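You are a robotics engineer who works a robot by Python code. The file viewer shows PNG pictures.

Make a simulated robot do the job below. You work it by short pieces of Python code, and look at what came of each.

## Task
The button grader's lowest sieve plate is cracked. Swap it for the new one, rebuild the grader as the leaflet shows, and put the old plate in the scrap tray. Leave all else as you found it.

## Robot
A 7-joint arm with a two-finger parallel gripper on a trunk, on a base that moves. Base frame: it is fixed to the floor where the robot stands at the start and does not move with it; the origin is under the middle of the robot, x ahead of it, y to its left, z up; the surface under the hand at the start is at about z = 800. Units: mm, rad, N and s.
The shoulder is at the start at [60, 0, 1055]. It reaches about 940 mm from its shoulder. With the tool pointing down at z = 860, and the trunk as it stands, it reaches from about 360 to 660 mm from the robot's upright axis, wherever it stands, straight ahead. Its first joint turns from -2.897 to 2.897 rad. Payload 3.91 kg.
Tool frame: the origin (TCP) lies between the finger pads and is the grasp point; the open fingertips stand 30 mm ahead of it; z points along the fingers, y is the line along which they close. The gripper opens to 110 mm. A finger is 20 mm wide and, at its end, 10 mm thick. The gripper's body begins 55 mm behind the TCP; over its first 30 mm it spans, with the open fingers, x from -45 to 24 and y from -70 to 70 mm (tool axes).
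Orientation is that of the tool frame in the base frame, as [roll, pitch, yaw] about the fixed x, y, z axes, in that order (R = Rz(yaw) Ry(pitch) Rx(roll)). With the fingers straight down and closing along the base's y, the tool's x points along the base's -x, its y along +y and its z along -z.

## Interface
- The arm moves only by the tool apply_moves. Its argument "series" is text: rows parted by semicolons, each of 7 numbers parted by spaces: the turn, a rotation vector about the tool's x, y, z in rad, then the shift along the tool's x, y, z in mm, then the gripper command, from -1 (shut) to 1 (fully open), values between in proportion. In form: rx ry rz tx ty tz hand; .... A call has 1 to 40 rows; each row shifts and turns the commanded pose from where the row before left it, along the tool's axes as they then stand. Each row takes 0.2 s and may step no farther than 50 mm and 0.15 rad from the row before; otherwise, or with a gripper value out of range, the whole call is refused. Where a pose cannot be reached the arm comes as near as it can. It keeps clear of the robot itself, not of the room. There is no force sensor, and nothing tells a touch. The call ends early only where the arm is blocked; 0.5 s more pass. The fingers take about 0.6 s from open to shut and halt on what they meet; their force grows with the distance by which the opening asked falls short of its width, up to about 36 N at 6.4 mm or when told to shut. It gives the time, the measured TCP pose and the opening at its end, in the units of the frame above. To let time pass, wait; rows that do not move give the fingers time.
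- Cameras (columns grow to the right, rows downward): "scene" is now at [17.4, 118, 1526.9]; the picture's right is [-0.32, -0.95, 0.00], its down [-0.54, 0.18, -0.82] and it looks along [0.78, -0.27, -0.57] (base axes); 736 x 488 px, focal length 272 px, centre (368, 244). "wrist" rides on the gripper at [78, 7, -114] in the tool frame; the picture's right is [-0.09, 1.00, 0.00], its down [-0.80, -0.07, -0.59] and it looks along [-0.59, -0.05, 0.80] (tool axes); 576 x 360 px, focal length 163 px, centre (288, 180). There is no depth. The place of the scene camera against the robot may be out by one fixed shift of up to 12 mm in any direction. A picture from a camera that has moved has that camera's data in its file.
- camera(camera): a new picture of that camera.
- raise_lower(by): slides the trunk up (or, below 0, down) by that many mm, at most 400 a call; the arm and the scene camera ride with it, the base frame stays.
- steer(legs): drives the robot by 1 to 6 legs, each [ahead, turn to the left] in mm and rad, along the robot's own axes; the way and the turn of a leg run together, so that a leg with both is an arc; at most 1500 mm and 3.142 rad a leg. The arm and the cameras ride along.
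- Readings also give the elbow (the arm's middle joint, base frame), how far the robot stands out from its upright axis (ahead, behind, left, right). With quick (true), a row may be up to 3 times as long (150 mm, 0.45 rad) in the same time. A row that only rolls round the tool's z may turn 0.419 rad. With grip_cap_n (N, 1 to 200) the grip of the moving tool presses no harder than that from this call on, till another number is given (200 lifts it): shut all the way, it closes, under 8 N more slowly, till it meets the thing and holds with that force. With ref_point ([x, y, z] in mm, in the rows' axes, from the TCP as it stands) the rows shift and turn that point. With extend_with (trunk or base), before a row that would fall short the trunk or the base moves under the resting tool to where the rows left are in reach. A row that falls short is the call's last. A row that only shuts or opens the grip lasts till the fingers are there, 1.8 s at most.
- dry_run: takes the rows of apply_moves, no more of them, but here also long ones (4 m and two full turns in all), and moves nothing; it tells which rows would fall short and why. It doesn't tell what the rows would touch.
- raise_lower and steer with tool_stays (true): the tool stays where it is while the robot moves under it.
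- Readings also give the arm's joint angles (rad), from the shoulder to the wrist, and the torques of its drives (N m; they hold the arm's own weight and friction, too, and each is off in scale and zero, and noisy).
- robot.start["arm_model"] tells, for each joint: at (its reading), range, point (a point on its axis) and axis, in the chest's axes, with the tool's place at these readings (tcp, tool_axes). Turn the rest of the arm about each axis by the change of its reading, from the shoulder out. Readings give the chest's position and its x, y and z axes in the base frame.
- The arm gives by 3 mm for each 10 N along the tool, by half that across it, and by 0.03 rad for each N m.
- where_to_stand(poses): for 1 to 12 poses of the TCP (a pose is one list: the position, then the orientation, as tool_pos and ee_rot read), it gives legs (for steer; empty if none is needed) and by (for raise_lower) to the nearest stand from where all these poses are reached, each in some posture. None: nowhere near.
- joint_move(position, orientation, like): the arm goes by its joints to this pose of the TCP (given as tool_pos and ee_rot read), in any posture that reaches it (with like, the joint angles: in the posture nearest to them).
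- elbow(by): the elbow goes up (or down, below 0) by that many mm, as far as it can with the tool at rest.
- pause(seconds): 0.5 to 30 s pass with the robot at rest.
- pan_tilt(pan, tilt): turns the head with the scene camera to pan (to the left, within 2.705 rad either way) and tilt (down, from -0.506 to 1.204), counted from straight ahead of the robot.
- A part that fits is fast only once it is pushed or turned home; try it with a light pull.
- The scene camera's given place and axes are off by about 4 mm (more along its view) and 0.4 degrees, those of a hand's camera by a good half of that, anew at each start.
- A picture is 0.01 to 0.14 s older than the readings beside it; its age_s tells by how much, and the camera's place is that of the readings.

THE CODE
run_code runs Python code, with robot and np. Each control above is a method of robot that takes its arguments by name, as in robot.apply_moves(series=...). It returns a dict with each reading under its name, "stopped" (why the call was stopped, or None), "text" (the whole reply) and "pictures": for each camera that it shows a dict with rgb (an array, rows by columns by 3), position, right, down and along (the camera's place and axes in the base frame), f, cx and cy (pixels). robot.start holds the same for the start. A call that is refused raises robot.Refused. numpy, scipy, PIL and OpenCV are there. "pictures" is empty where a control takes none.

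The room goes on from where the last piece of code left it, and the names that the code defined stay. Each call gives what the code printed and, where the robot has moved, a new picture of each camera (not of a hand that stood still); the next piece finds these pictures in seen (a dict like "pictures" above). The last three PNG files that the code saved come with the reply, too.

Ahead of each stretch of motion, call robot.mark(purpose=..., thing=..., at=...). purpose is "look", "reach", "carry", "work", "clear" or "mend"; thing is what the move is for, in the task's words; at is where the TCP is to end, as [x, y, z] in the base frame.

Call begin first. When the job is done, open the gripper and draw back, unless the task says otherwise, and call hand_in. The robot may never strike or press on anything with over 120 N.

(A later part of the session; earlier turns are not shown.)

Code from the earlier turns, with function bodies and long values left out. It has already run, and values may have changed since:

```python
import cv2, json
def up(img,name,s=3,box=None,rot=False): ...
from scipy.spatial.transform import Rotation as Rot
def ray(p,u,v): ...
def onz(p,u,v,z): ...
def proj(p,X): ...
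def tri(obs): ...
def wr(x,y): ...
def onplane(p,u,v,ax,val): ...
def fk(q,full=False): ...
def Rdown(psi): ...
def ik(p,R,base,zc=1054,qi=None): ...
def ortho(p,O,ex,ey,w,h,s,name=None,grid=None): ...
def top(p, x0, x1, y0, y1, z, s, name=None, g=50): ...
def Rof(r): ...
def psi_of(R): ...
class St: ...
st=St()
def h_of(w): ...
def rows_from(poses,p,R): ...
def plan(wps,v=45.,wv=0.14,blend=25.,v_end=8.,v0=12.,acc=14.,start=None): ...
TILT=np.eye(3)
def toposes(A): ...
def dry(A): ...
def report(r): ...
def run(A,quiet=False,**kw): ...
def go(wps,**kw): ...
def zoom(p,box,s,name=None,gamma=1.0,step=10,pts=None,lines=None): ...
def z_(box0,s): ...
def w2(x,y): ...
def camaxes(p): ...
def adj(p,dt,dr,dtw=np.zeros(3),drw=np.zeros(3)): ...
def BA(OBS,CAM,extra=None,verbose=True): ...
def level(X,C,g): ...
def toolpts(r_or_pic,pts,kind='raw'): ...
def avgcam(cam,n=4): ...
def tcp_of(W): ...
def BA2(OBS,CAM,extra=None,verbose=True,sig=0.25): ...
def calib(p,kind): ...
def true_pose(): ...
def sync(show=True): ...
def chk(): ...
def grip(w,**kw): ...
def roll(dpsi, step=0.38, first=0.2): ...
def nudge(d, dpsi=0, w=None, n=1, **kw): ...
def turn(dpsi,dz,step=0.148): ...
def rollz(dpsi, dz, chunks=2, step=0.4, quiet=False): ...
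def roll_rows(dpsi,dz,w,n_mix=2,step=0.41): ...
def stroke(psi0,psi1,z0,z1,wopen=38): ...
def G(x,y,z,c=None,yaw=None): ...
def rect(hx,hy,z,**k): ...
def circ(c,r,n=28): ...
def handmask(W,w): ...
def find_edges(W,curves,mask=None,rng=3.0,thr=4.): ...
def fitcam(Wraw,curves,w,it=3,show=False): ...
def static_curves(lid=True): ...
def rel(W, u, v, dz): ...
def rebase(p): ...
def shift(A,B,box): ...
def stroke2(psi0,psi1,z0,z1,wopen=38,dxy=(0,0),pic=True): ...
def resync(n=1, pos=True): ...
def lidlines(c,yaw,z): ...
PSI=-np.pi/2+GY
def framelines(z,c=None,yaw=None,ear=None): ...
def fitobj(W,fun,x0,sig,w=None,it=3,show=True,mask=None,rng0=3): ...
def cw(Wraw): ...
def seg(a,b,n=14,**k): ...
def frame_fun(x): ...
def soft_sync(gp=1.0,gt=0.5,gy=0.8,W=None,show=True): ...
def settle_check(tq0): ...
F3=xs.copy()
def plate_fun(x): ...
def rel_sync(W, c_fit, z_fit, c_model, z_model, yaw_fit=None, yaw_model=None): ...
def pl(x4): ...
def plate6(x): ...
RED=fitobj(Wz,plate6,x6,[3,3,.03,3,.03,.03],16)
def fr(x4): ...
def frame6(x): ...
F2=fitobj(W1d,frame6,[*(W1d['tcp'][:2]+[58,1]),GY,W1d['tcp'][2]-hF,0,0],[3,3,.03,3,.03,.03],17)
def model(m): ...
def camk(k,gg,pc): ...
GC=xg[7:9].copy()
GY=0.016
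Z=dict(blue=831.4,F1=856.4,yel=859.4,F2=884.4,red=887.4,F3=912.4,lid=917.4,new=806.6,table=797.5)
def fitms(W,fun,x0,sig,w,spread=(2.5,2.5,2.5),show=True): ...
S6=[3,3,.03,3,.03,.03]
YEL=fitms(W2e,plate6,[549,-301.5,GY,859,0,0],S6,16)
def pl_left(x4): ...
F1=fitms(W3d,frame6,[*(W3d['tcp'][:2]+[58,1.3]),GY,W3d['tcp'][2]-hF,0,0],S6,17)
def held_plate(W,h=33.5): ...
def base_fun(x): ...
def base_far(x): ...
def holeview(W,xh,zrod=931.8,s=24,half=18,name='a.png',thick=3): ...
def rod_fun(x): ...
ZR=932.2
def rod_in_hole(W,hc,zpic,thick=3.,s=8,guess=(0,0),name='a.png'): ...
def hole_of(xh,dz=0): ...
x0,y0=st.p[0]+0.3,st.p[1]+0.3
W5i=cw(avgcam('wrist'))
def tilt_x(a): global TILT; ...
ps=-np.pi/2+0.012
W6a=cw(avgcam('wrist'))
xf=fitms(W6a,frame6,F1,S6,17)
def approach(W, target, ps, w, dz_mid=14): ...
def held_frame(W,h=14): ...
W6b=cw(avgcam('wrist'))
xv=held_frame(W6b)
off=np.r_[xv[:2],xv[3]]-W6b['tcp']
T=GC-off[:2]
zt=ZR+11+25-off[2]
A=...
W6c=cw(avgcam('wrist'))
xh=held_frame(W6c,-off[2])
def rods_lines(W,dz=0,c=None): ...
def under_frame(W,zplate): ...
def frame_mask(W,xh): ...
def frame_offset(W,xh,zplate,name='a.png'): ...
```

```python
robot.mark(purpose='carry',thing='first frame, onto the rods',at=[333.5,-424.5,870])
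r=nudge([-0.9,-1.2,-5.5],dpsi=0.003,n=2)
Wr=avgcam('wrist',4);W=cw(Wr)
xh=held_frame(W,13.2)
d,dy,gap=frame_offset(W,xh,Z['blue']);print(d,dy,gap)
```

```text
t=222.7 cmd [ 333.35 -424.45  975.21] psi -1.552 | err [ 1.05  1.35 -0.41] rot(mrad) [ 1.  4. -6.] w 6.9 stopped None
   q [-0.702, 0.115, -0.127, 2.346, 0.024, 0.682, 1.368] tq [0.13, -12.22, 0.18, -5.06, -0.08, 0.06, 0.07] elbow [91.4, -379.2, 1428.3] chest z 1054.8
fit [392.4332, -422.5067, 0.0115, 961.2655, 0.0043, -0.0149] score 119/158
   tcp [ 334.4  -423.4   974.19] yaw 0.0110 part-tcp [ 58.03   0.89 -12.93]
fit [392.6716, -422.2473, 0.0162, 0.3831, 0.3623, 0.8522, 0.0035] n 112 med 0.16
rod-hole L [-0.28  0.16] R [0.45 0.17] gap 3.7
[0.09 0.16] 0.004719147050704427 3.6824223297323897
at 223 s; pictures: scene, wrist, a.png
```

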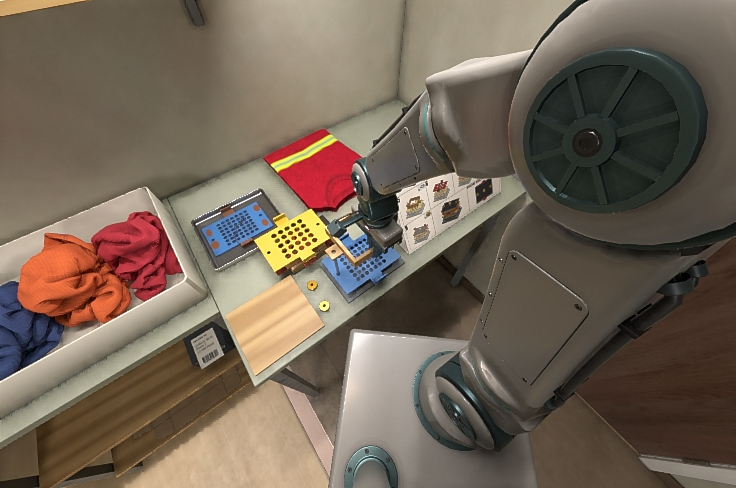

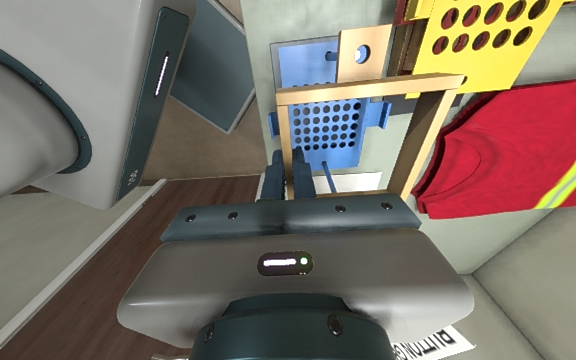

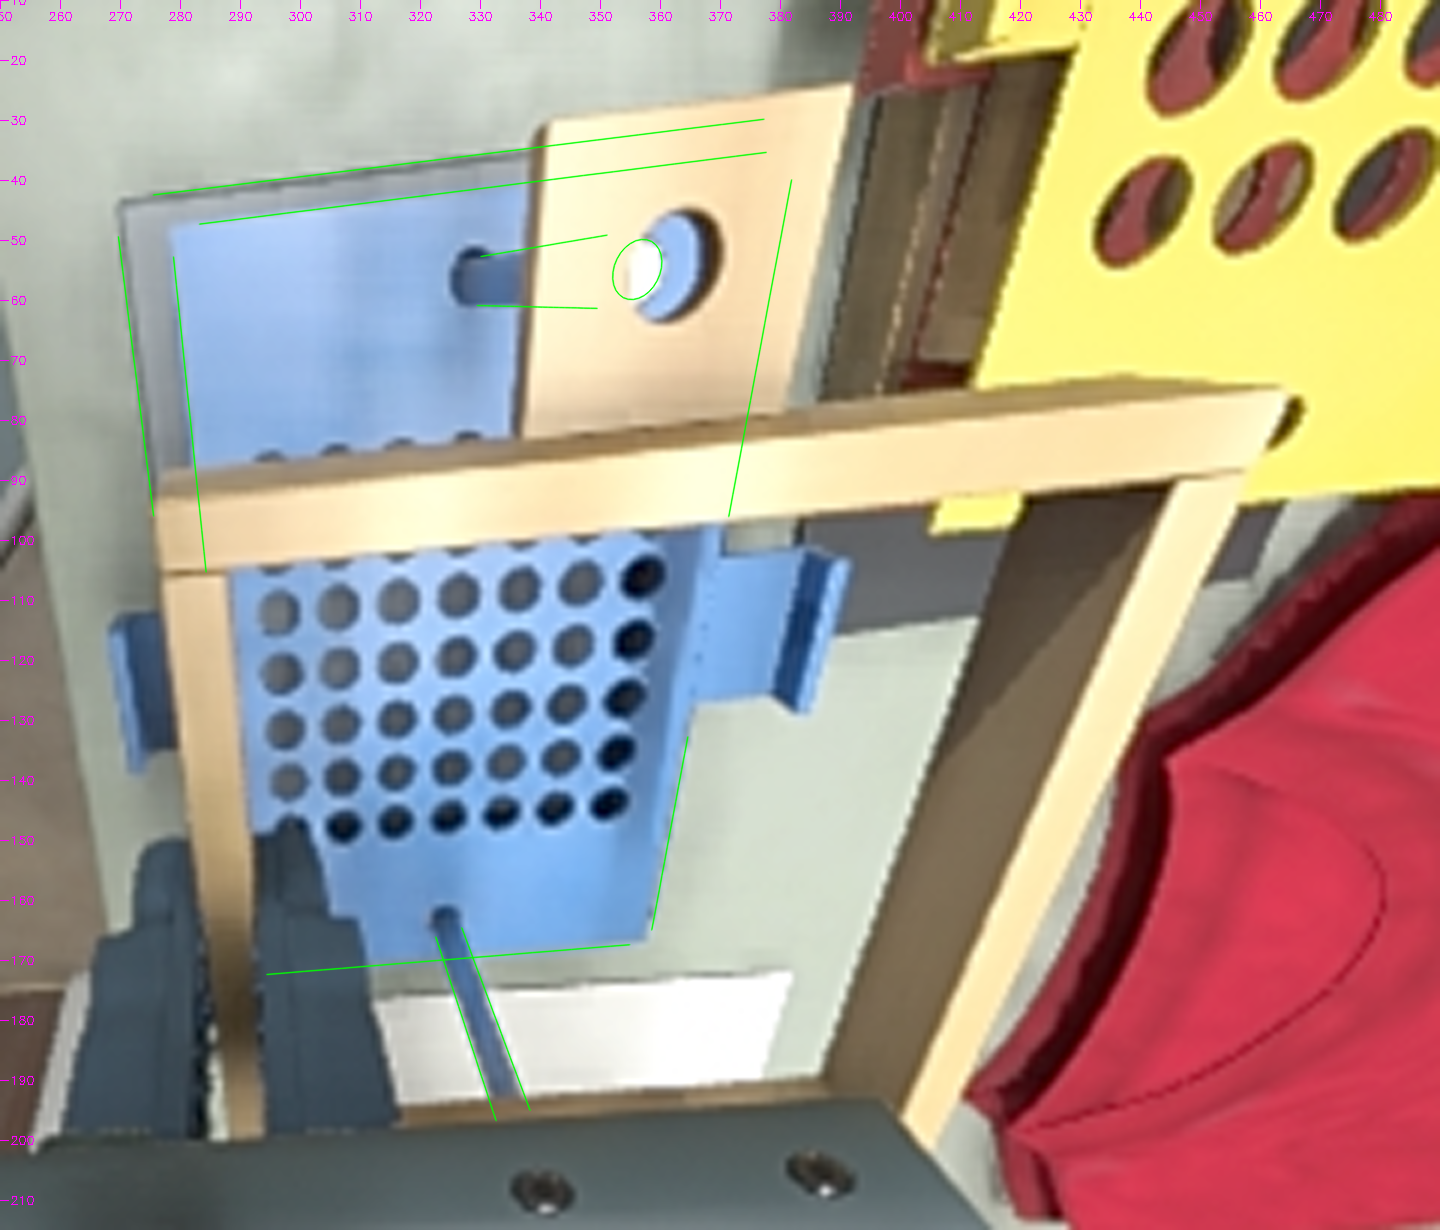

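```python
tq0=st.last['joint torques'][1]
p0=st.p.copy()
A=[np.r_[p0+[0,0,-dz],st.psi,0] for dz in (1.5,3.5,5.5,8,11,14.5)]
r=run(A);settle_check(tq0)
Wr=avgcam('wrist',3);W=cw(Wr)
xh=held_frame(W,13.2)
_=zoom(W,(250,10,490,215),6,'a.png',0.8)
```

```text
t=224.2 cmd [ 333.35 -424.45  960.71] psi -1.552 | err [0.55 0.85 0.49] rot(mrad) [ 1.  4. -6.] w 6.9 stopped None
   q [-0.7, 0.147, -0.124, 2.358, 0.031, 0.641, 1.363] tq [-0.14, -12.29, 0.23, -4.86, -0.02, 0.02, 0.08] elbow [101.8, -378.0, 1423.9] chest z 1054.8
  dz 0.5 tq2 change -0.1
fit [391.6885, -422.6495, 0.0119, 947.448, 0.0013, -0.0092] score 124/159
   tcp [ 333.62 -423.52  960.15] yaw 0.0111 part-tcp [ 58.07   0.88 -12.7 ]
at 224 s; pictures: scene, wrist, a.png
```

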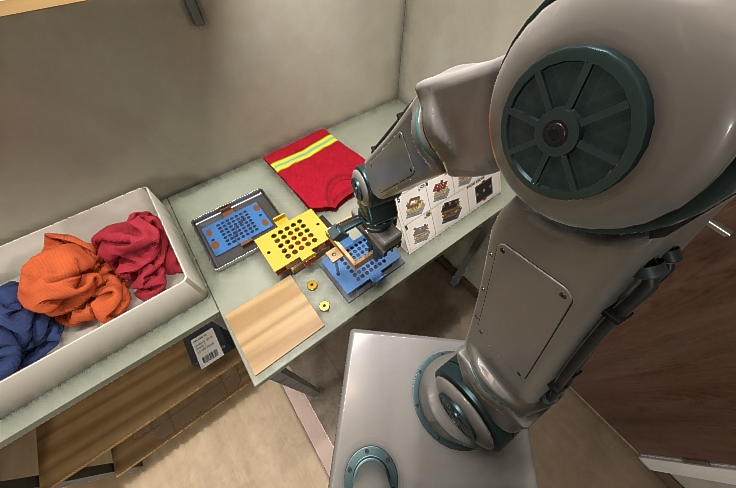

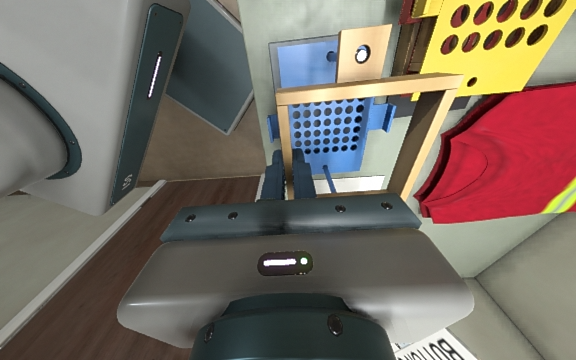

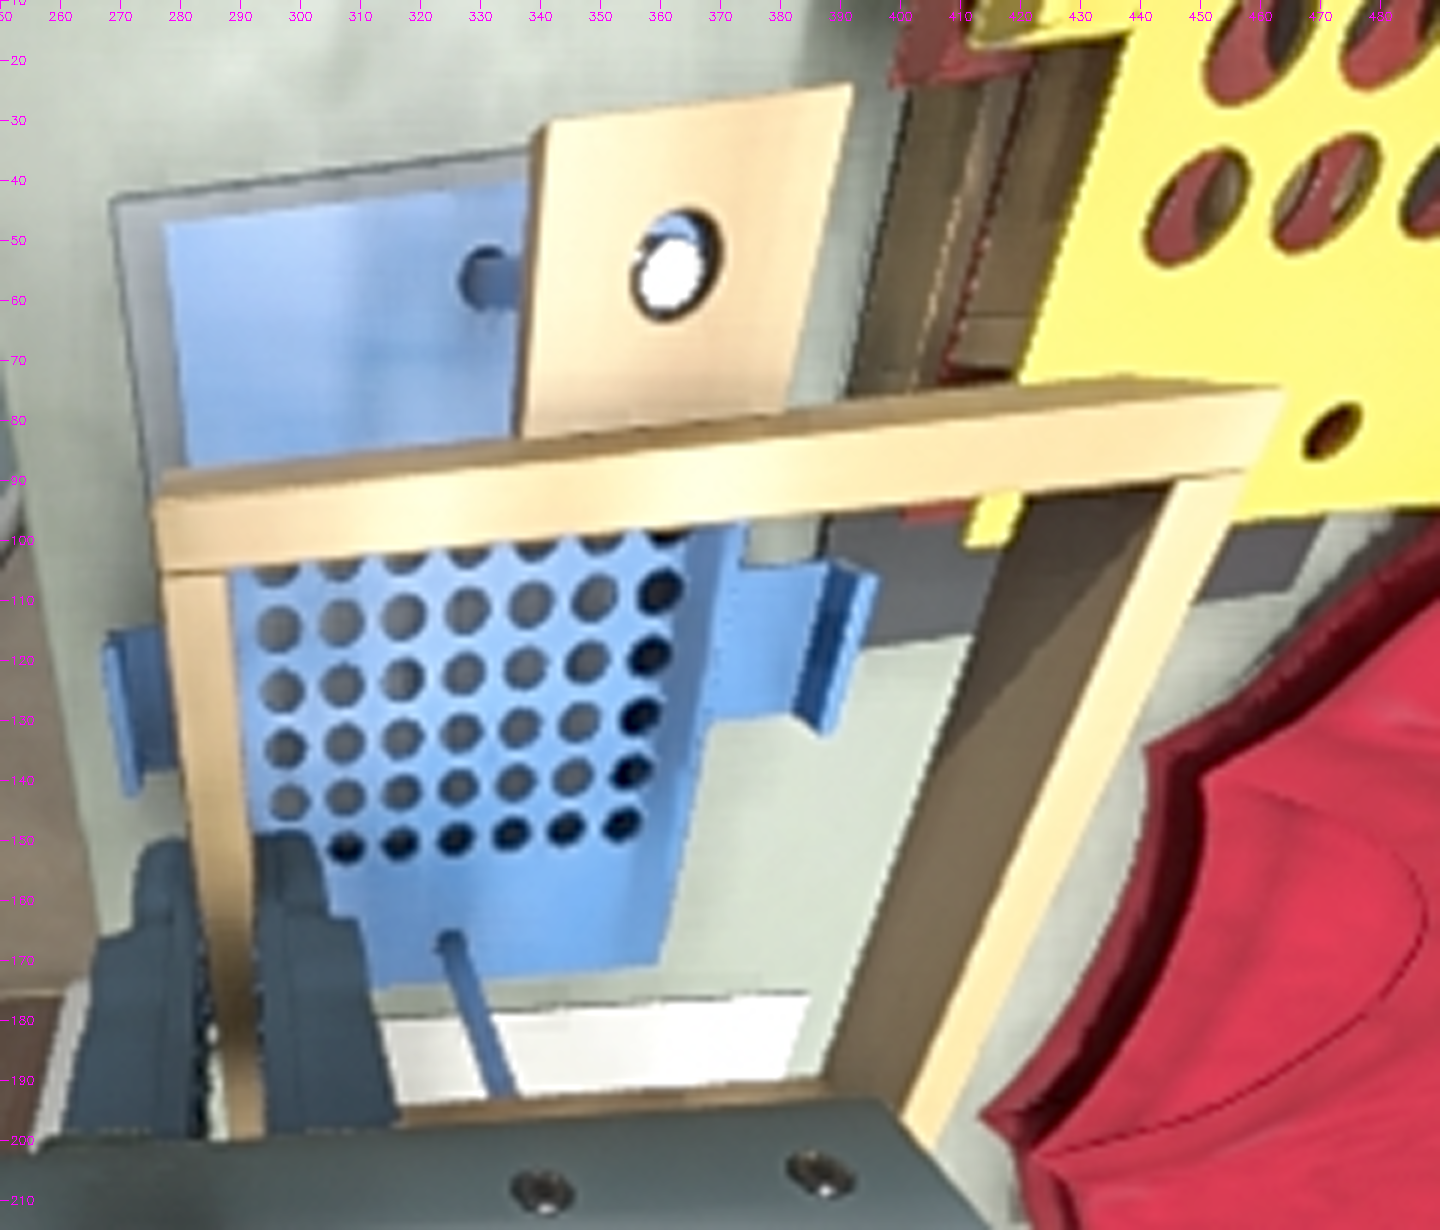

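```python
tq0=st.last['joint torques'][1]
p0=st.p.copy()
r=go([(p0[0]+0.7,p0[1]+0.2,870.8,st.psi,0)],v=14,v0=6,v_end=3);settle_check(tq0)
Wr=avgcam('wrist',3);W=cw(Wr)
xh=held_frame(W,13.0)
d,dy,gap=frame_offset(W,xh,Z['blue']);print(d,dy,'underside above plate',gap+ZR-Z['blue'])
```

```text
t=226.1 cmd [ 334.05 -424.25  870.8 ] psi -1.552 | err [0.15 0.85 0.7 ] rot(mrad) [ 5. -2. -2.] w 6.9 stopped None
   q [-0.653, 0.382, -0.08, 2.417, 0.106, 0.344, 1.286] tq [-0.11, -14.66, 0.6, -3.46, 0.04, 0.29, 0.01] elbow [183.3, -390.2, 1391.3] chest z 1054.8
  dz 0.7 tq2 change -2.4
fit [391.5077, -421.0507, 0.0142, 859.571, 0.0067, -0.0121] score 117/150
   tcp [ 333.46 -422.19  871.85] yaw 0.0155 part-tcp [ 58.05   1.14 -12.27]
fit [391.3316, -422.012, 0.0158, 0.175, -0.2756, 0.9391, 0.0001] n 73 med 0.19
rod-hole L [-0.39 -1.11] R [-0.14 -1.11] gap -97.8
[-0.27 -1.11] 0.0016210359264948997 underside above plate 2.995951405690107
at 226 s; pictures: scene, wrist, a.png
```

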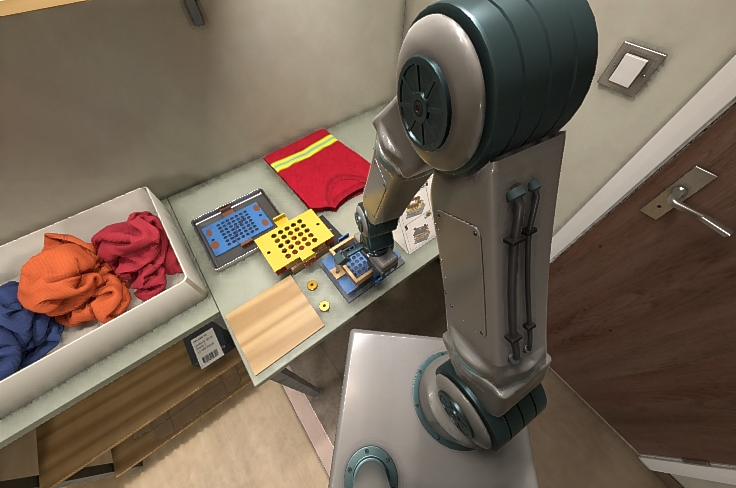

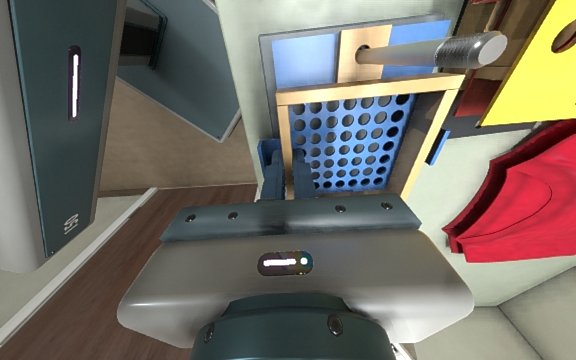

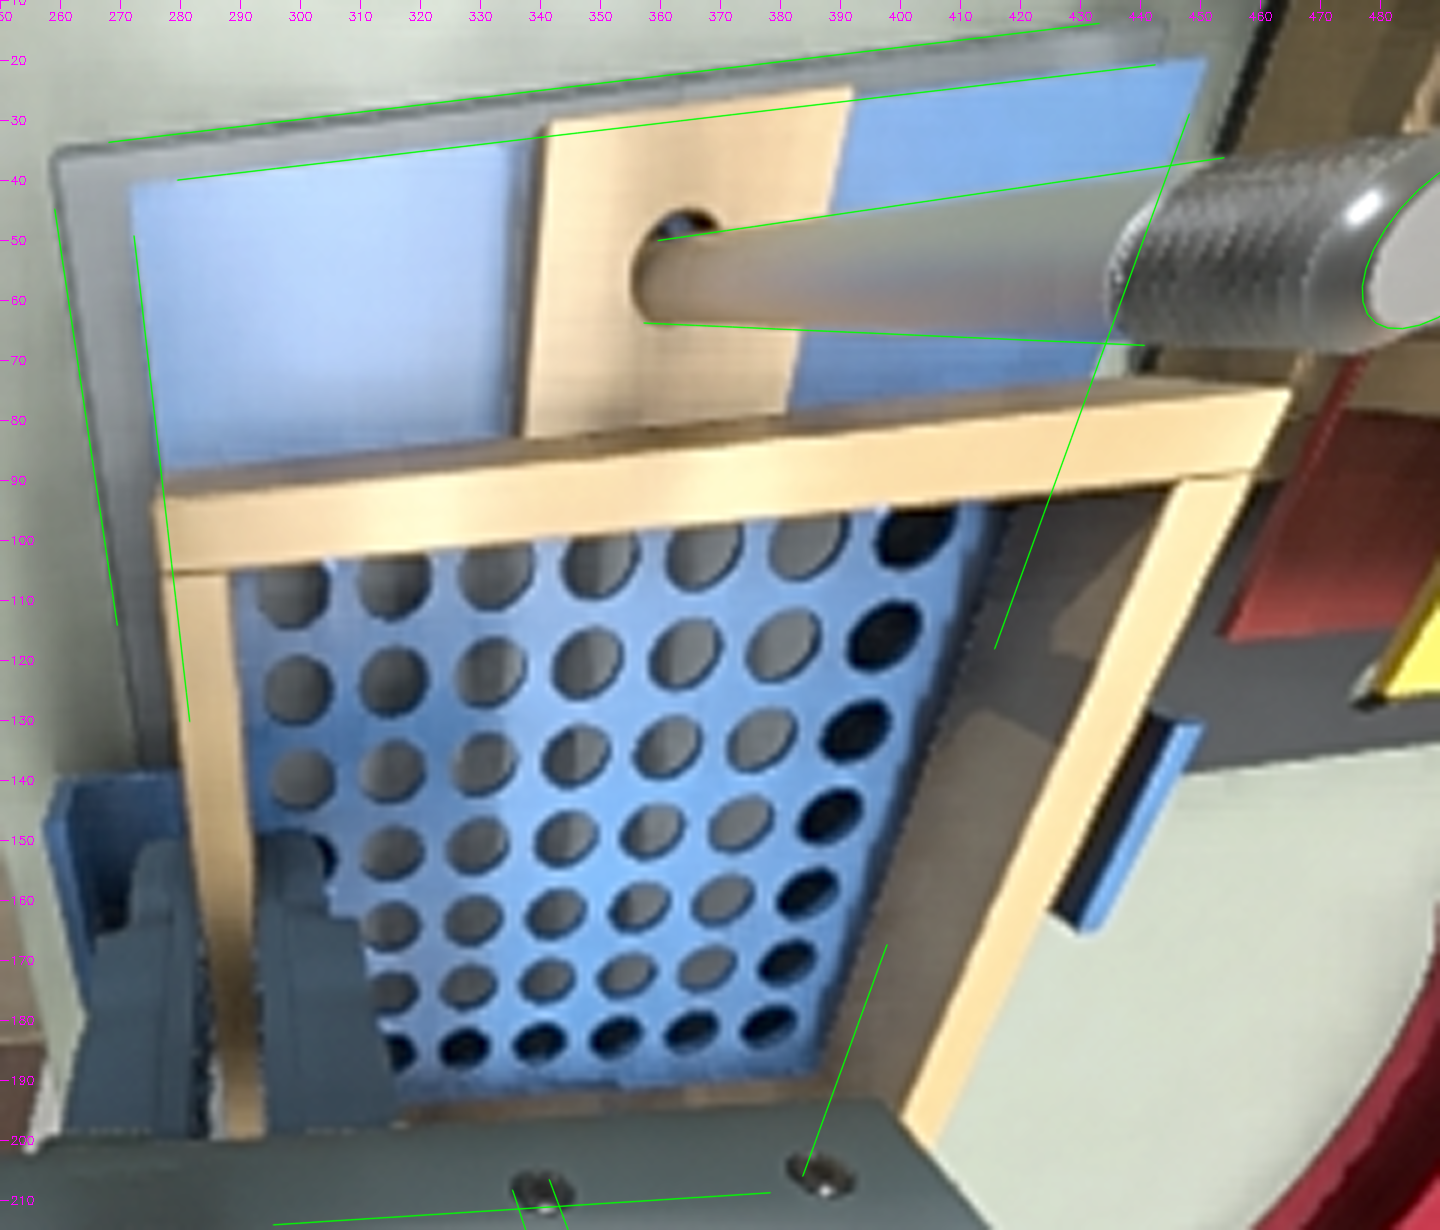

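```python
tq0=st.last['joint torques'][1]
r=nudge([0,-0.5,-2.9],n=1);settle_check(tq0)
Wr=avgcam('wrist',2);W=cw(Wr);xh=held_frame(W,12.5)
print(YEL,F2,RED,F3)
robot.mark(purpose='clear',thing='first frame',at=[336,-424,925])
grip(17)
Wr=avgcam('wrist',3);W=cw(Wr);xf=fitms(W,frame6,[*GC,GY,Z['F1'],0,0],S6,17);print(W['tcp'])
_=zoom(W,(250,10,490,215),6,'a.png',0.8,lines=frame6(xf))
```

```text
t=226.7 cmd [ 334.05 -424.75  867.9 ] psi -1.552 | err [0.85 1.55 0.2 ] rot(mrad) [ 6. -1. -4.] w 6.9 stopped None
   q [-0.649, 0.391, -0.077, 2.416, 0.108, 0.335, 1.283] tq [-0.81, -15.17, 0.13, -3.22, -0.11, 0.15, 0.07] elbow [187.4, -390.7, 1392.3] chest z 1054.8
  dz 0.2 tq2 change -0.5
fit [392.6384, -422.1594, 0.0135, 856.7256, 0.006, -0.0109] score 117/147
   tcp [ 334.56 -423.28  868.84] yaw 0.0157 part-tcp [ 58.08   1.12 -12.11]
[ 548.1  -302.22    0.01  859.85   -0.      0.03] [ 548.67 -303.57    0.02  854.4    -0.01   -0.01] [ 548.43 -301.94    0.02  832.32   -0.02   -0.  ] [ 544.01 -310.42    0.05  826.89   62.03   54.04  809.47   15.98]
grip -> 16.9 t 227.3 None
fit [392.4457, -422.1101, 0.0132, 855.4993, 0.0012, -0.0085] score 135/173
[ 334.53 -423.21  868.76]
at 227 s; pictures: scene, wrist, a.png
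```

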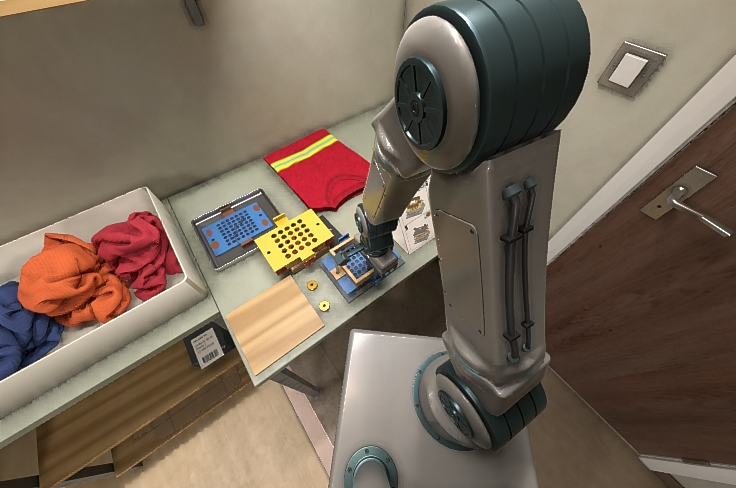

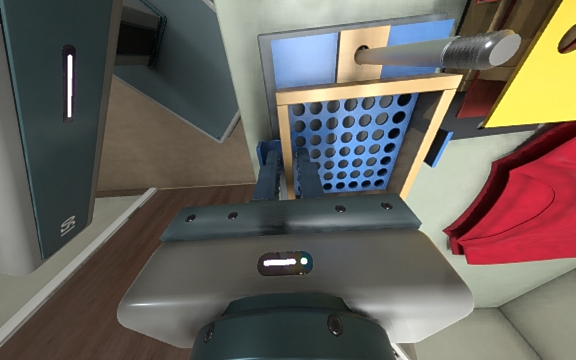

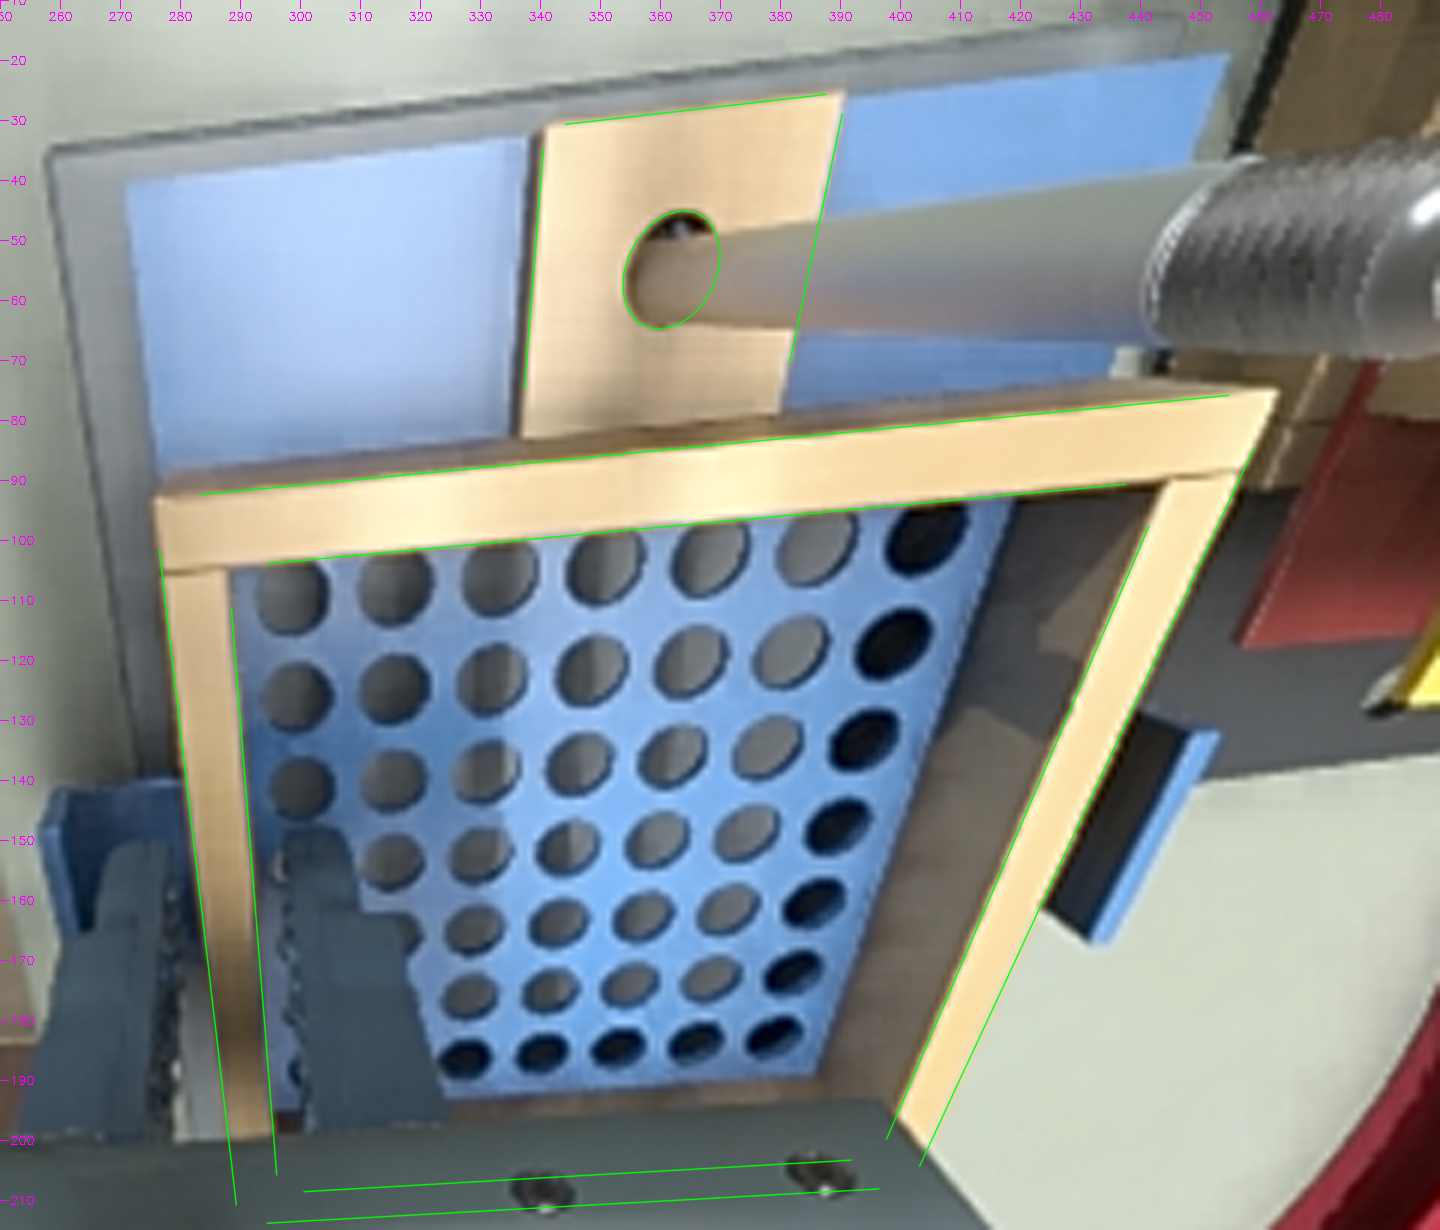

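```python
soft_sync(W=W)
p0=st.p.copy()
LPy=G(84.2,0,0,c=YEL[:2],yaw=YEL[2]);ps=-np.pi/2+YEL[2]
A1=plan([(p0[0],p0[1],905,st.psi,17,25),(p0[0]+30,p0[1]+5,942,st.psi,17),(LPy[0]-30,LPy[1]-10,942,ps,16),(LPy[0],LPy[1],917,ps,16,25)],v=45,blend=[15,25,20],v_end=6)
print(len(A1))
robot.mark(purpose='reach',thing='yellow plate',at=[LPy[0],LPy[1],892])
tilt_x(0)
k=4
r=run(A1[:k],quiet=True) if False else None
# one flowing call: the small lean comes in on the way
import copy
def run_tilt(A,t0,t1,i0,i1,**kw):
    A=np.array(A,float);ps_=[]
    for i,a in enumerate(A):
        tilt_x(t0+(t1-t0)*np.clip((i-i0)/max(1,i1-i0),0,1));ps_+=toposes([a])
    assert len(A)<=40
    r=robot.apply_moves(series=';'.join(rows_from(ps_,st.p,st.R)),**kw)
    st.p,st.R,st.w=ps_[-1][0].copy(),ps_[-1][1],ps_[-1][2];st.psi=A[-1][3];st.last=r
    report(r)
    if r['stopped']: print(r['text']);raise RuntimeError('stopped')
    return r
r=run_tilt(A1,0,-0.012,4,len(A1)-3)
Wr=avgcam('wrist',4);W=cw(Wr)
xy=fitms(W,plate6,[*YEL[:3],858.7,-0.014,0],S6,16);print(W['tcp'],psi_of(W['R'])+np.pi/2)
_=zoom(W,(90,10,400,215),5,'a.png',0.8,lines=plate6(xy))
```

```text
sync d [0.67 1.54 0.43] [ 4.7 -1.  -2.8]
11
t=230.1 cmd [ 632.29 -301.01  917.  ] psi -1.556 | err [-1.89 -1.89  0.2 ] rot(mrad) [ 4.  2. -0.] w 15.9 stopped None
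   q [-0.902, 0.852, -0.077, 1.285, 0.058, 1.011, 1.628] tq [0.1, -28.55, -0.11, -5.98, -0.02, 0.04, 0.04] elbow [315.2, -322.3, 1278.8] chest z 1054.8
fit [546.4404, -301.5567, 0.0089, 857.8356, -0.0161, 0.005] score 91/128
[ 631.7  -302.72  916.4 ] 0.012508375574162178
at 230 s; pictures: scene, wrist, a.png
```

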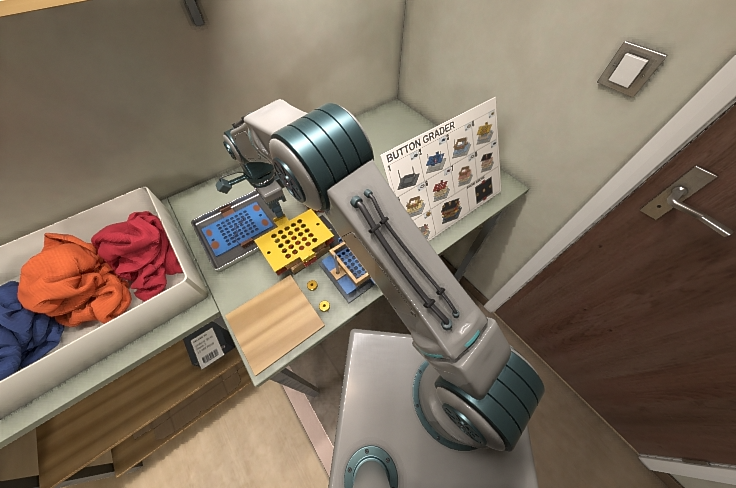

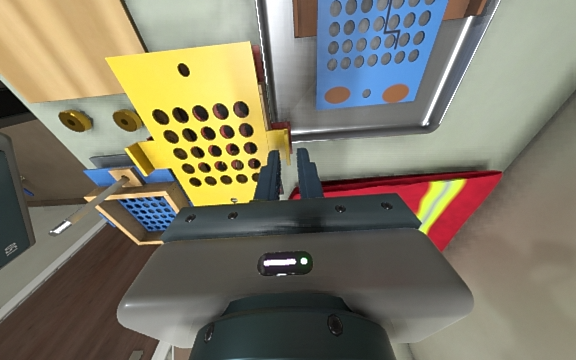

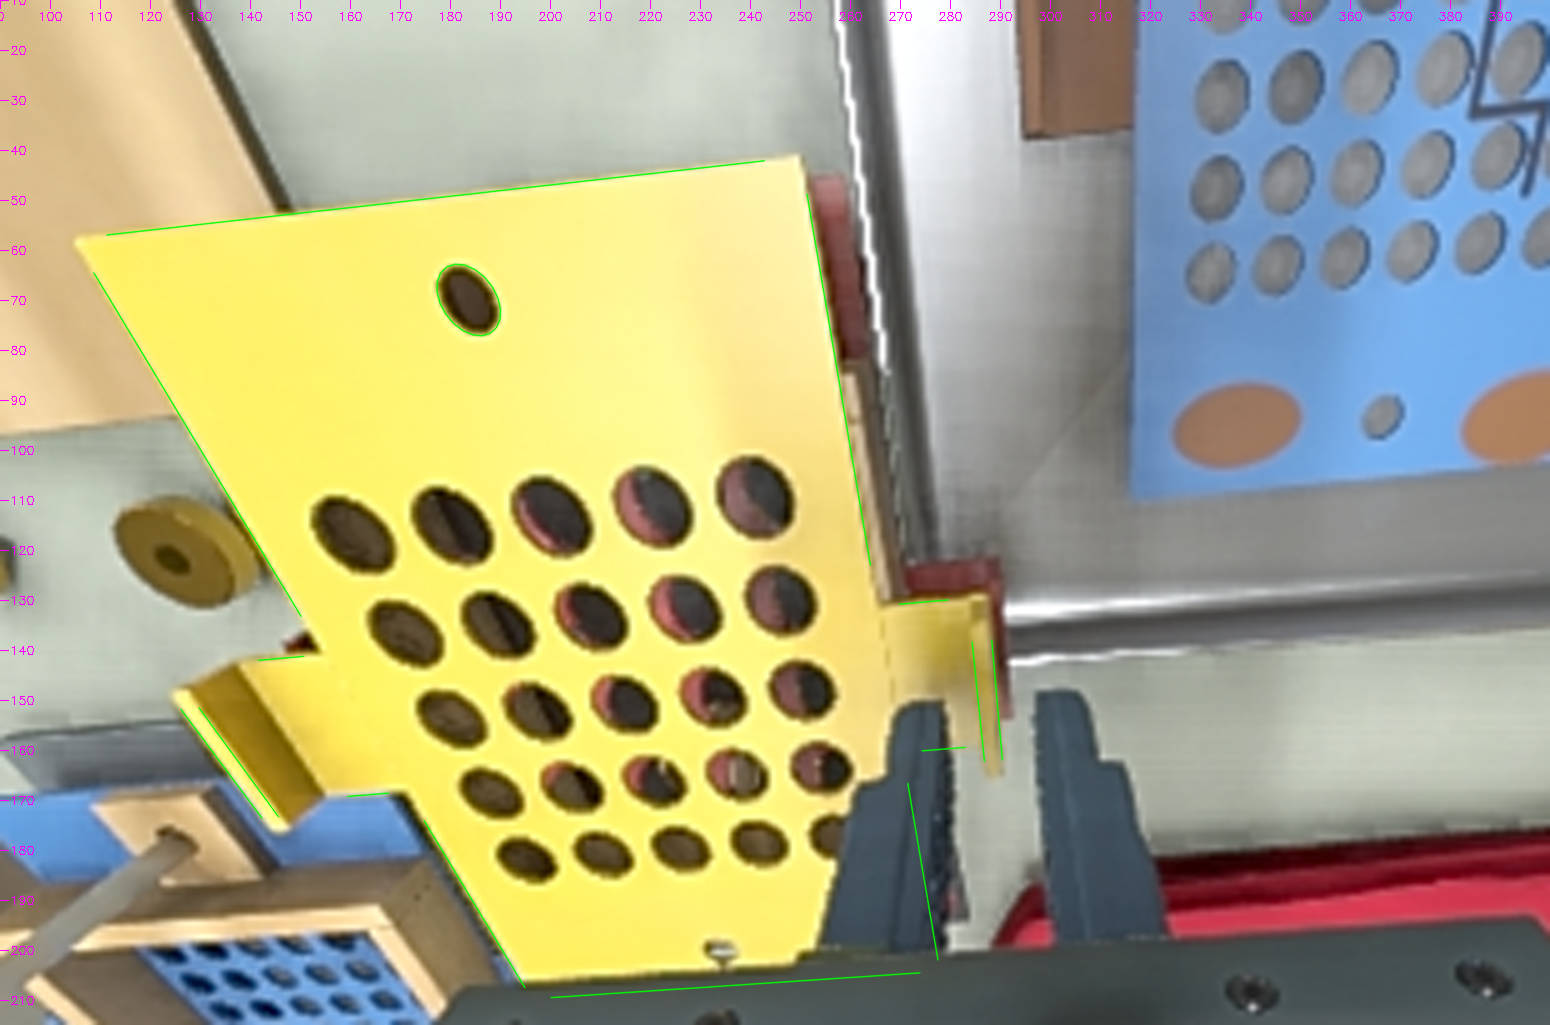

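```python
t=G(84.2,0,xy[3]-84.2*xy[5]+33.2,c=xy[:2],yaw=xy[2])
ps=st.psi+(xy[2]-(psi_of(W['R'])+np.pi/2))
tilt_x(-0.016)
approach(W,t,ps,16)
Wr=avgcam('wrist',3);W=cw(Wr)
x2=fitms(W,plate6,xy,S6,16);print('tcp',W['tcp'],'part-tcp',np.r_[x2[:2],x2[3]]-W['tcp'],'yaw',psi_of(W['R'])+np.pi/2)
_=zoom(W,(200,100,360,215),9,'a.png',0.8,lines=plate6(x2))
```

```text
approach by [ -1.06   1.92 -25.79]
t=231.0 cmd [ 631.23 -299.09  891.21] psi -1.560 | err [ 0.37 -2.41  0.89] rot(mrad) [ 8. -0.  3.] w 15.8 stopped None
   q [-0.904, 0.887, -0.077, 1.293, 0.061, 0.963, 1.63] tq [0.25, -26.98, 0.02, -5.06, 0.05, 0.43, 0.03] elbow [325.5, -323.6, 1265.6] chest z 1054.8
fit [546.0757, -301.3598, 0.0143, 857.1996, -0.0101, 0.0161] score 87/122
tcp [ 631.78 -300.7   891.1 ] part-tcp [-85.71  -0.66 -33.9 ] yaw 0.015650553110647003
at 231 s; pictures: scene, wrist, a.png
```

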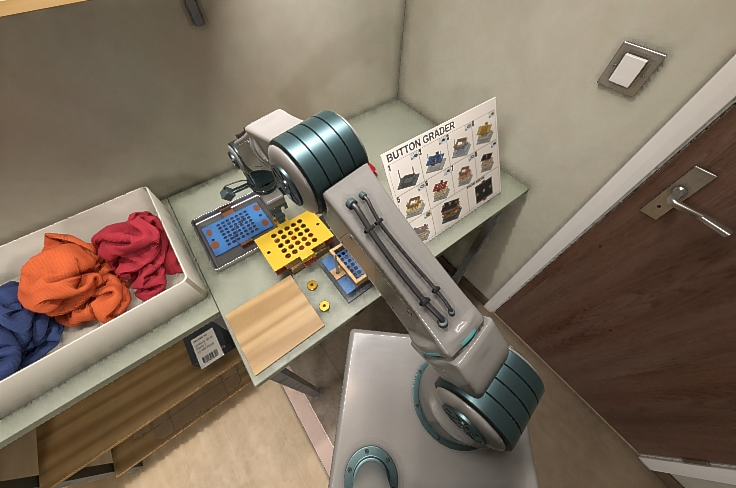

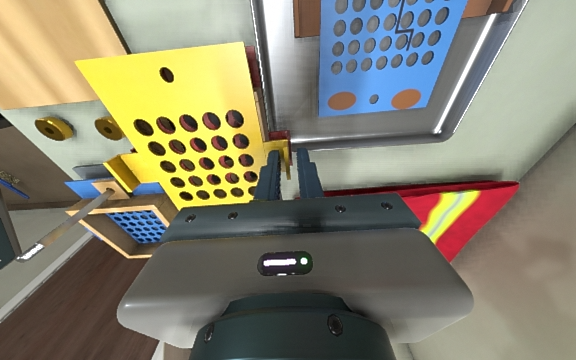

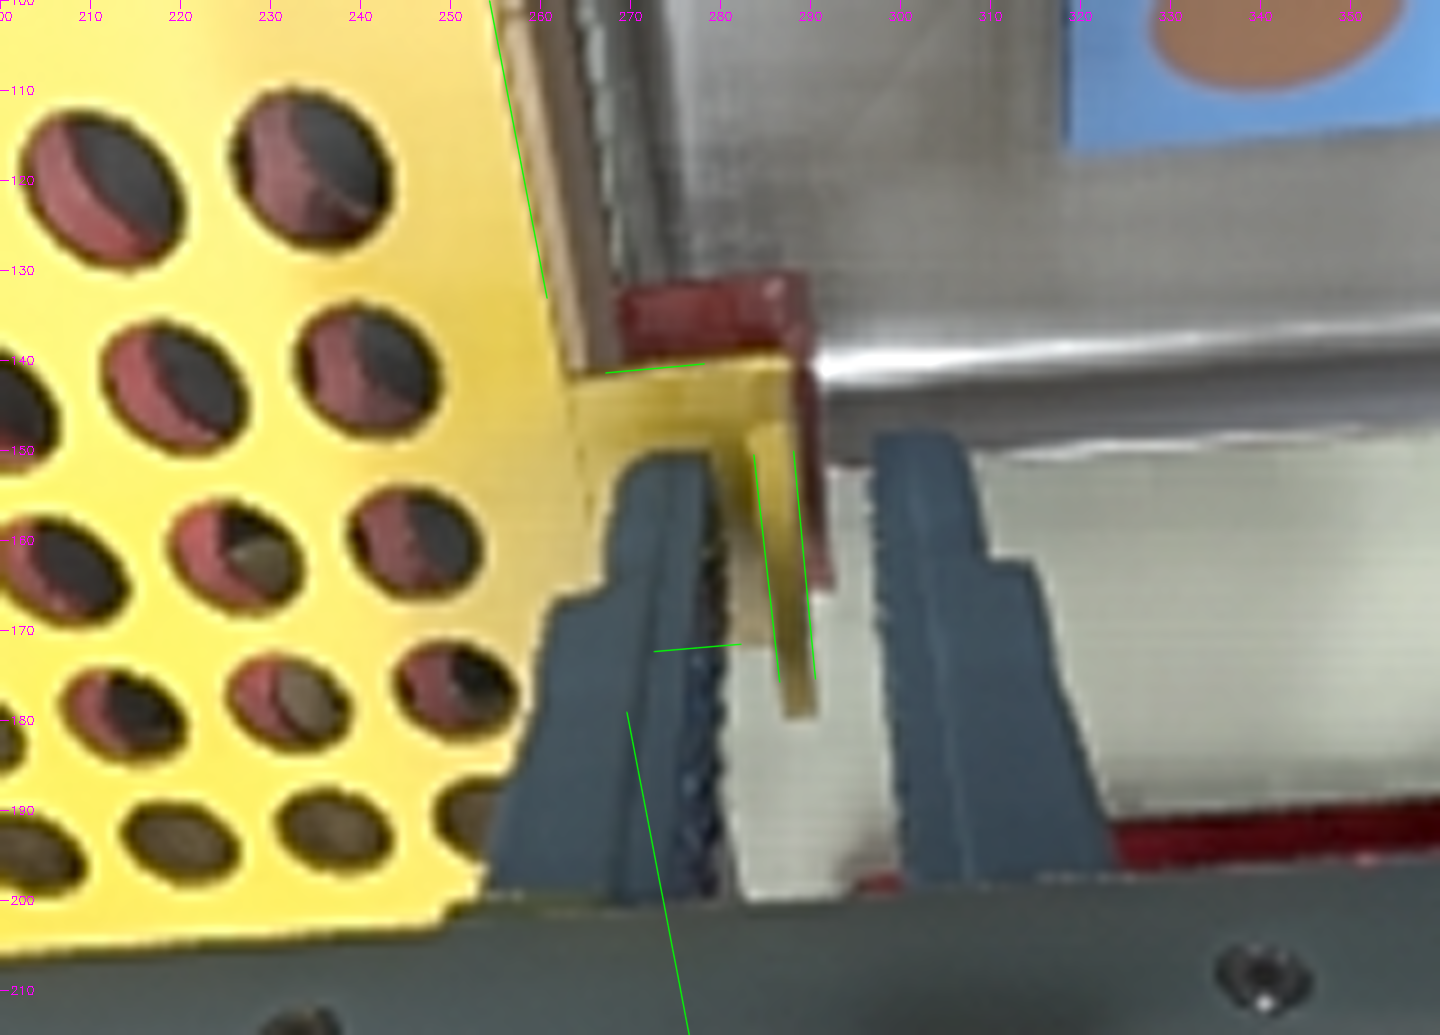

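```python
r=nudge([-1.0,0,-1.4],n=1,quiet=True)
grip(0)
Wr=avgcam('wrist',2);W=cw(Wr);xh=held_plate(W)
soft_sync(W=W)
robot.mark(purpose='carry',thing='yellow plate, onto the rods',at=[*G(84.2,0,0)[:2],892.5])
p0=st.p.copy();LP=G(84.2,0,0)
A1=plan([(p0[0],p0[1],915,st.psi,0,20),(p0[0]-5,p0[1]-5,990,st.psi,0,35),(LP[0]+15,LP[1]+12,997,PSI,0,35),(LP[0],LP[1],980,PSI,0,15)],v=35,v0=6,blend=[10,25,12],v_end=5)
print(len(A1));print(A1[:,:3].round(0))
```

```text
grip -> 3.4 t 232.2 None
fit [546.6945, -301.3404, 0.0135, 858.6582, -0.0078, 0.0195] score 75/106
   tcp [ 631.08 -300.59  892.65] yaw 0.0139 part-tcp [-84.38  -0.75 -34.  ]
sync d [ 0.86 -1.6   2.97] [1.1 1.4 3.2]
11
[[ 631. -301.  904.]
 [ 630. -302.  928.]
 [ 628. -304.  959.]
 [ 618. -312.  987.]
 [ 593. -331.  992.]
 [ 567. -351.  993.]
 [ 542. -370.  994.]
 [ 516. -390.  996.]
 [ 494. -407.  996.]
 [ 483. -416.  987.]
 [ 477. -421.  980.]]
at 232 s; pictures: scene, wrist
```

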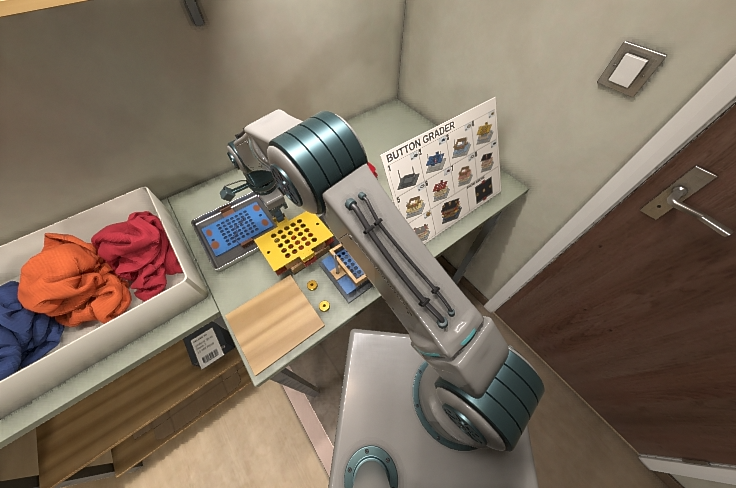

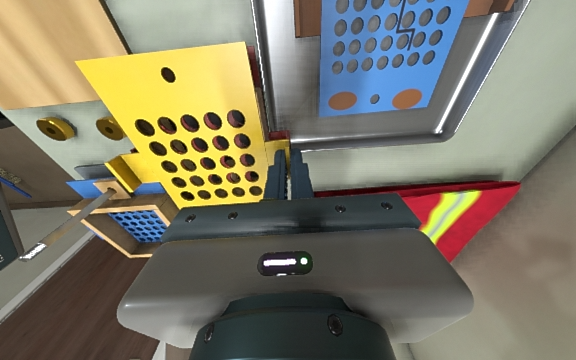

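```python
r=run_tilt(A1,-0.016,0,2,7)
Wr=avgcam('wrist',4);W=cw(Wr);xh=held_plate(W,34)
_=zoom(W,(50,10,370,215),5,'a.png',0.8,lines=plate6(xh)+circ(G(0,78,ZR),3)+circ(G(0,-78,ZR),3))
```

```text
t=234.7 cmd [ 476.52 -421.13  980.  ] psi -1.555 | err [-1.62  0.83 -3.5 ] rot(mrad) [-1. -1. -1.] w 3.4 stopped None
   q [-0.733, 0.408, -0.115, 1.902, 0.061, 0.833, 1.395] tq [-0.27, -19.52, -0.1, -6.04, -0.2, 0.35, 0.11] elbow [196.5, -376.6, 1389.8] chest z 1054.8
fit [390.6825, -421.3354, 0.0139, 940.3406, 0.0098, 0.0007] score 79/106
   tcp [ 474.57 -420.96  975.11] yaw 0.0151 part-tcp [-83.89  -0.37 -34.77]
at 235 s; pictures: scene, wrist, a.png
```

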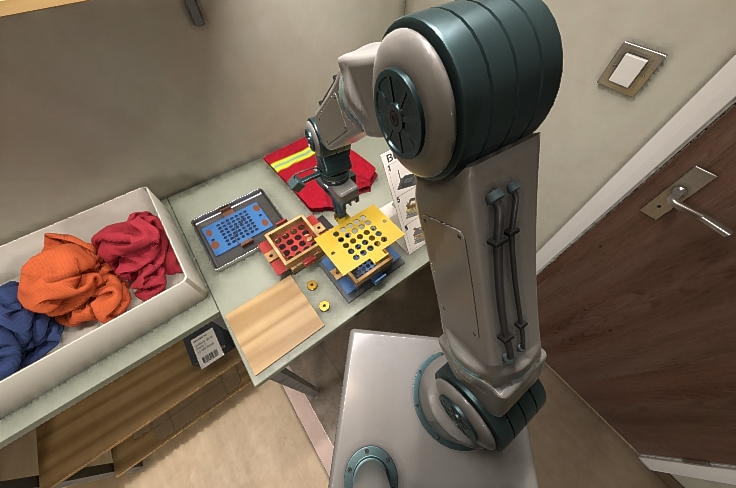

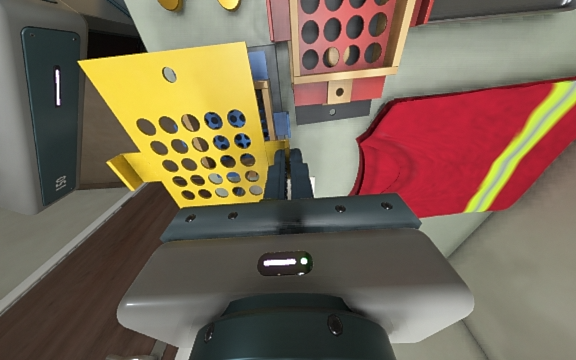

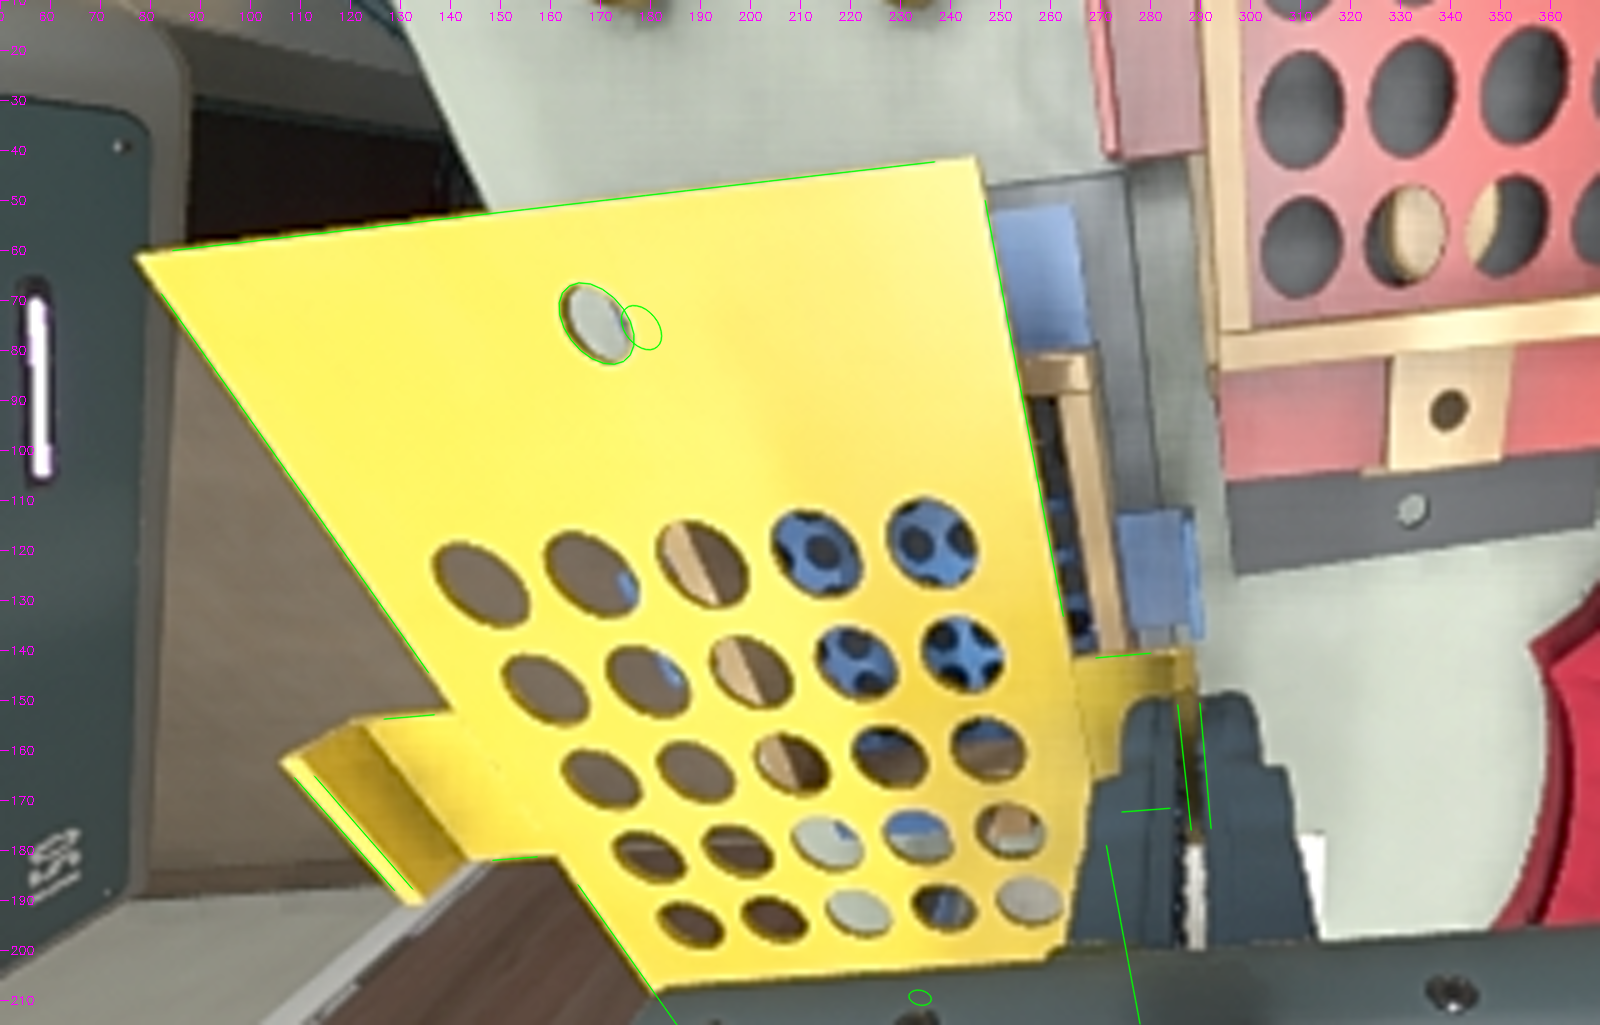

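```python
Ws=[cw(avgcam('wrist',2)) for _ in range(3)]
print([w_['tcp'] for w_ in Ws], st.last['tool_pos'])
try:
    o=base_far(W);print(o)
except Exception as e: print(e)
```

```text
[array([ 474.57, -420.96,  975.11]), array([ 474.57, -420.96,  975.11]), array([ 474.57, -420.96,  975.11])] [474.9, -420.3, 976.5]
too many values to unpack (expected 4)
at 235 s; pictures: none, as the robot has not moved
```

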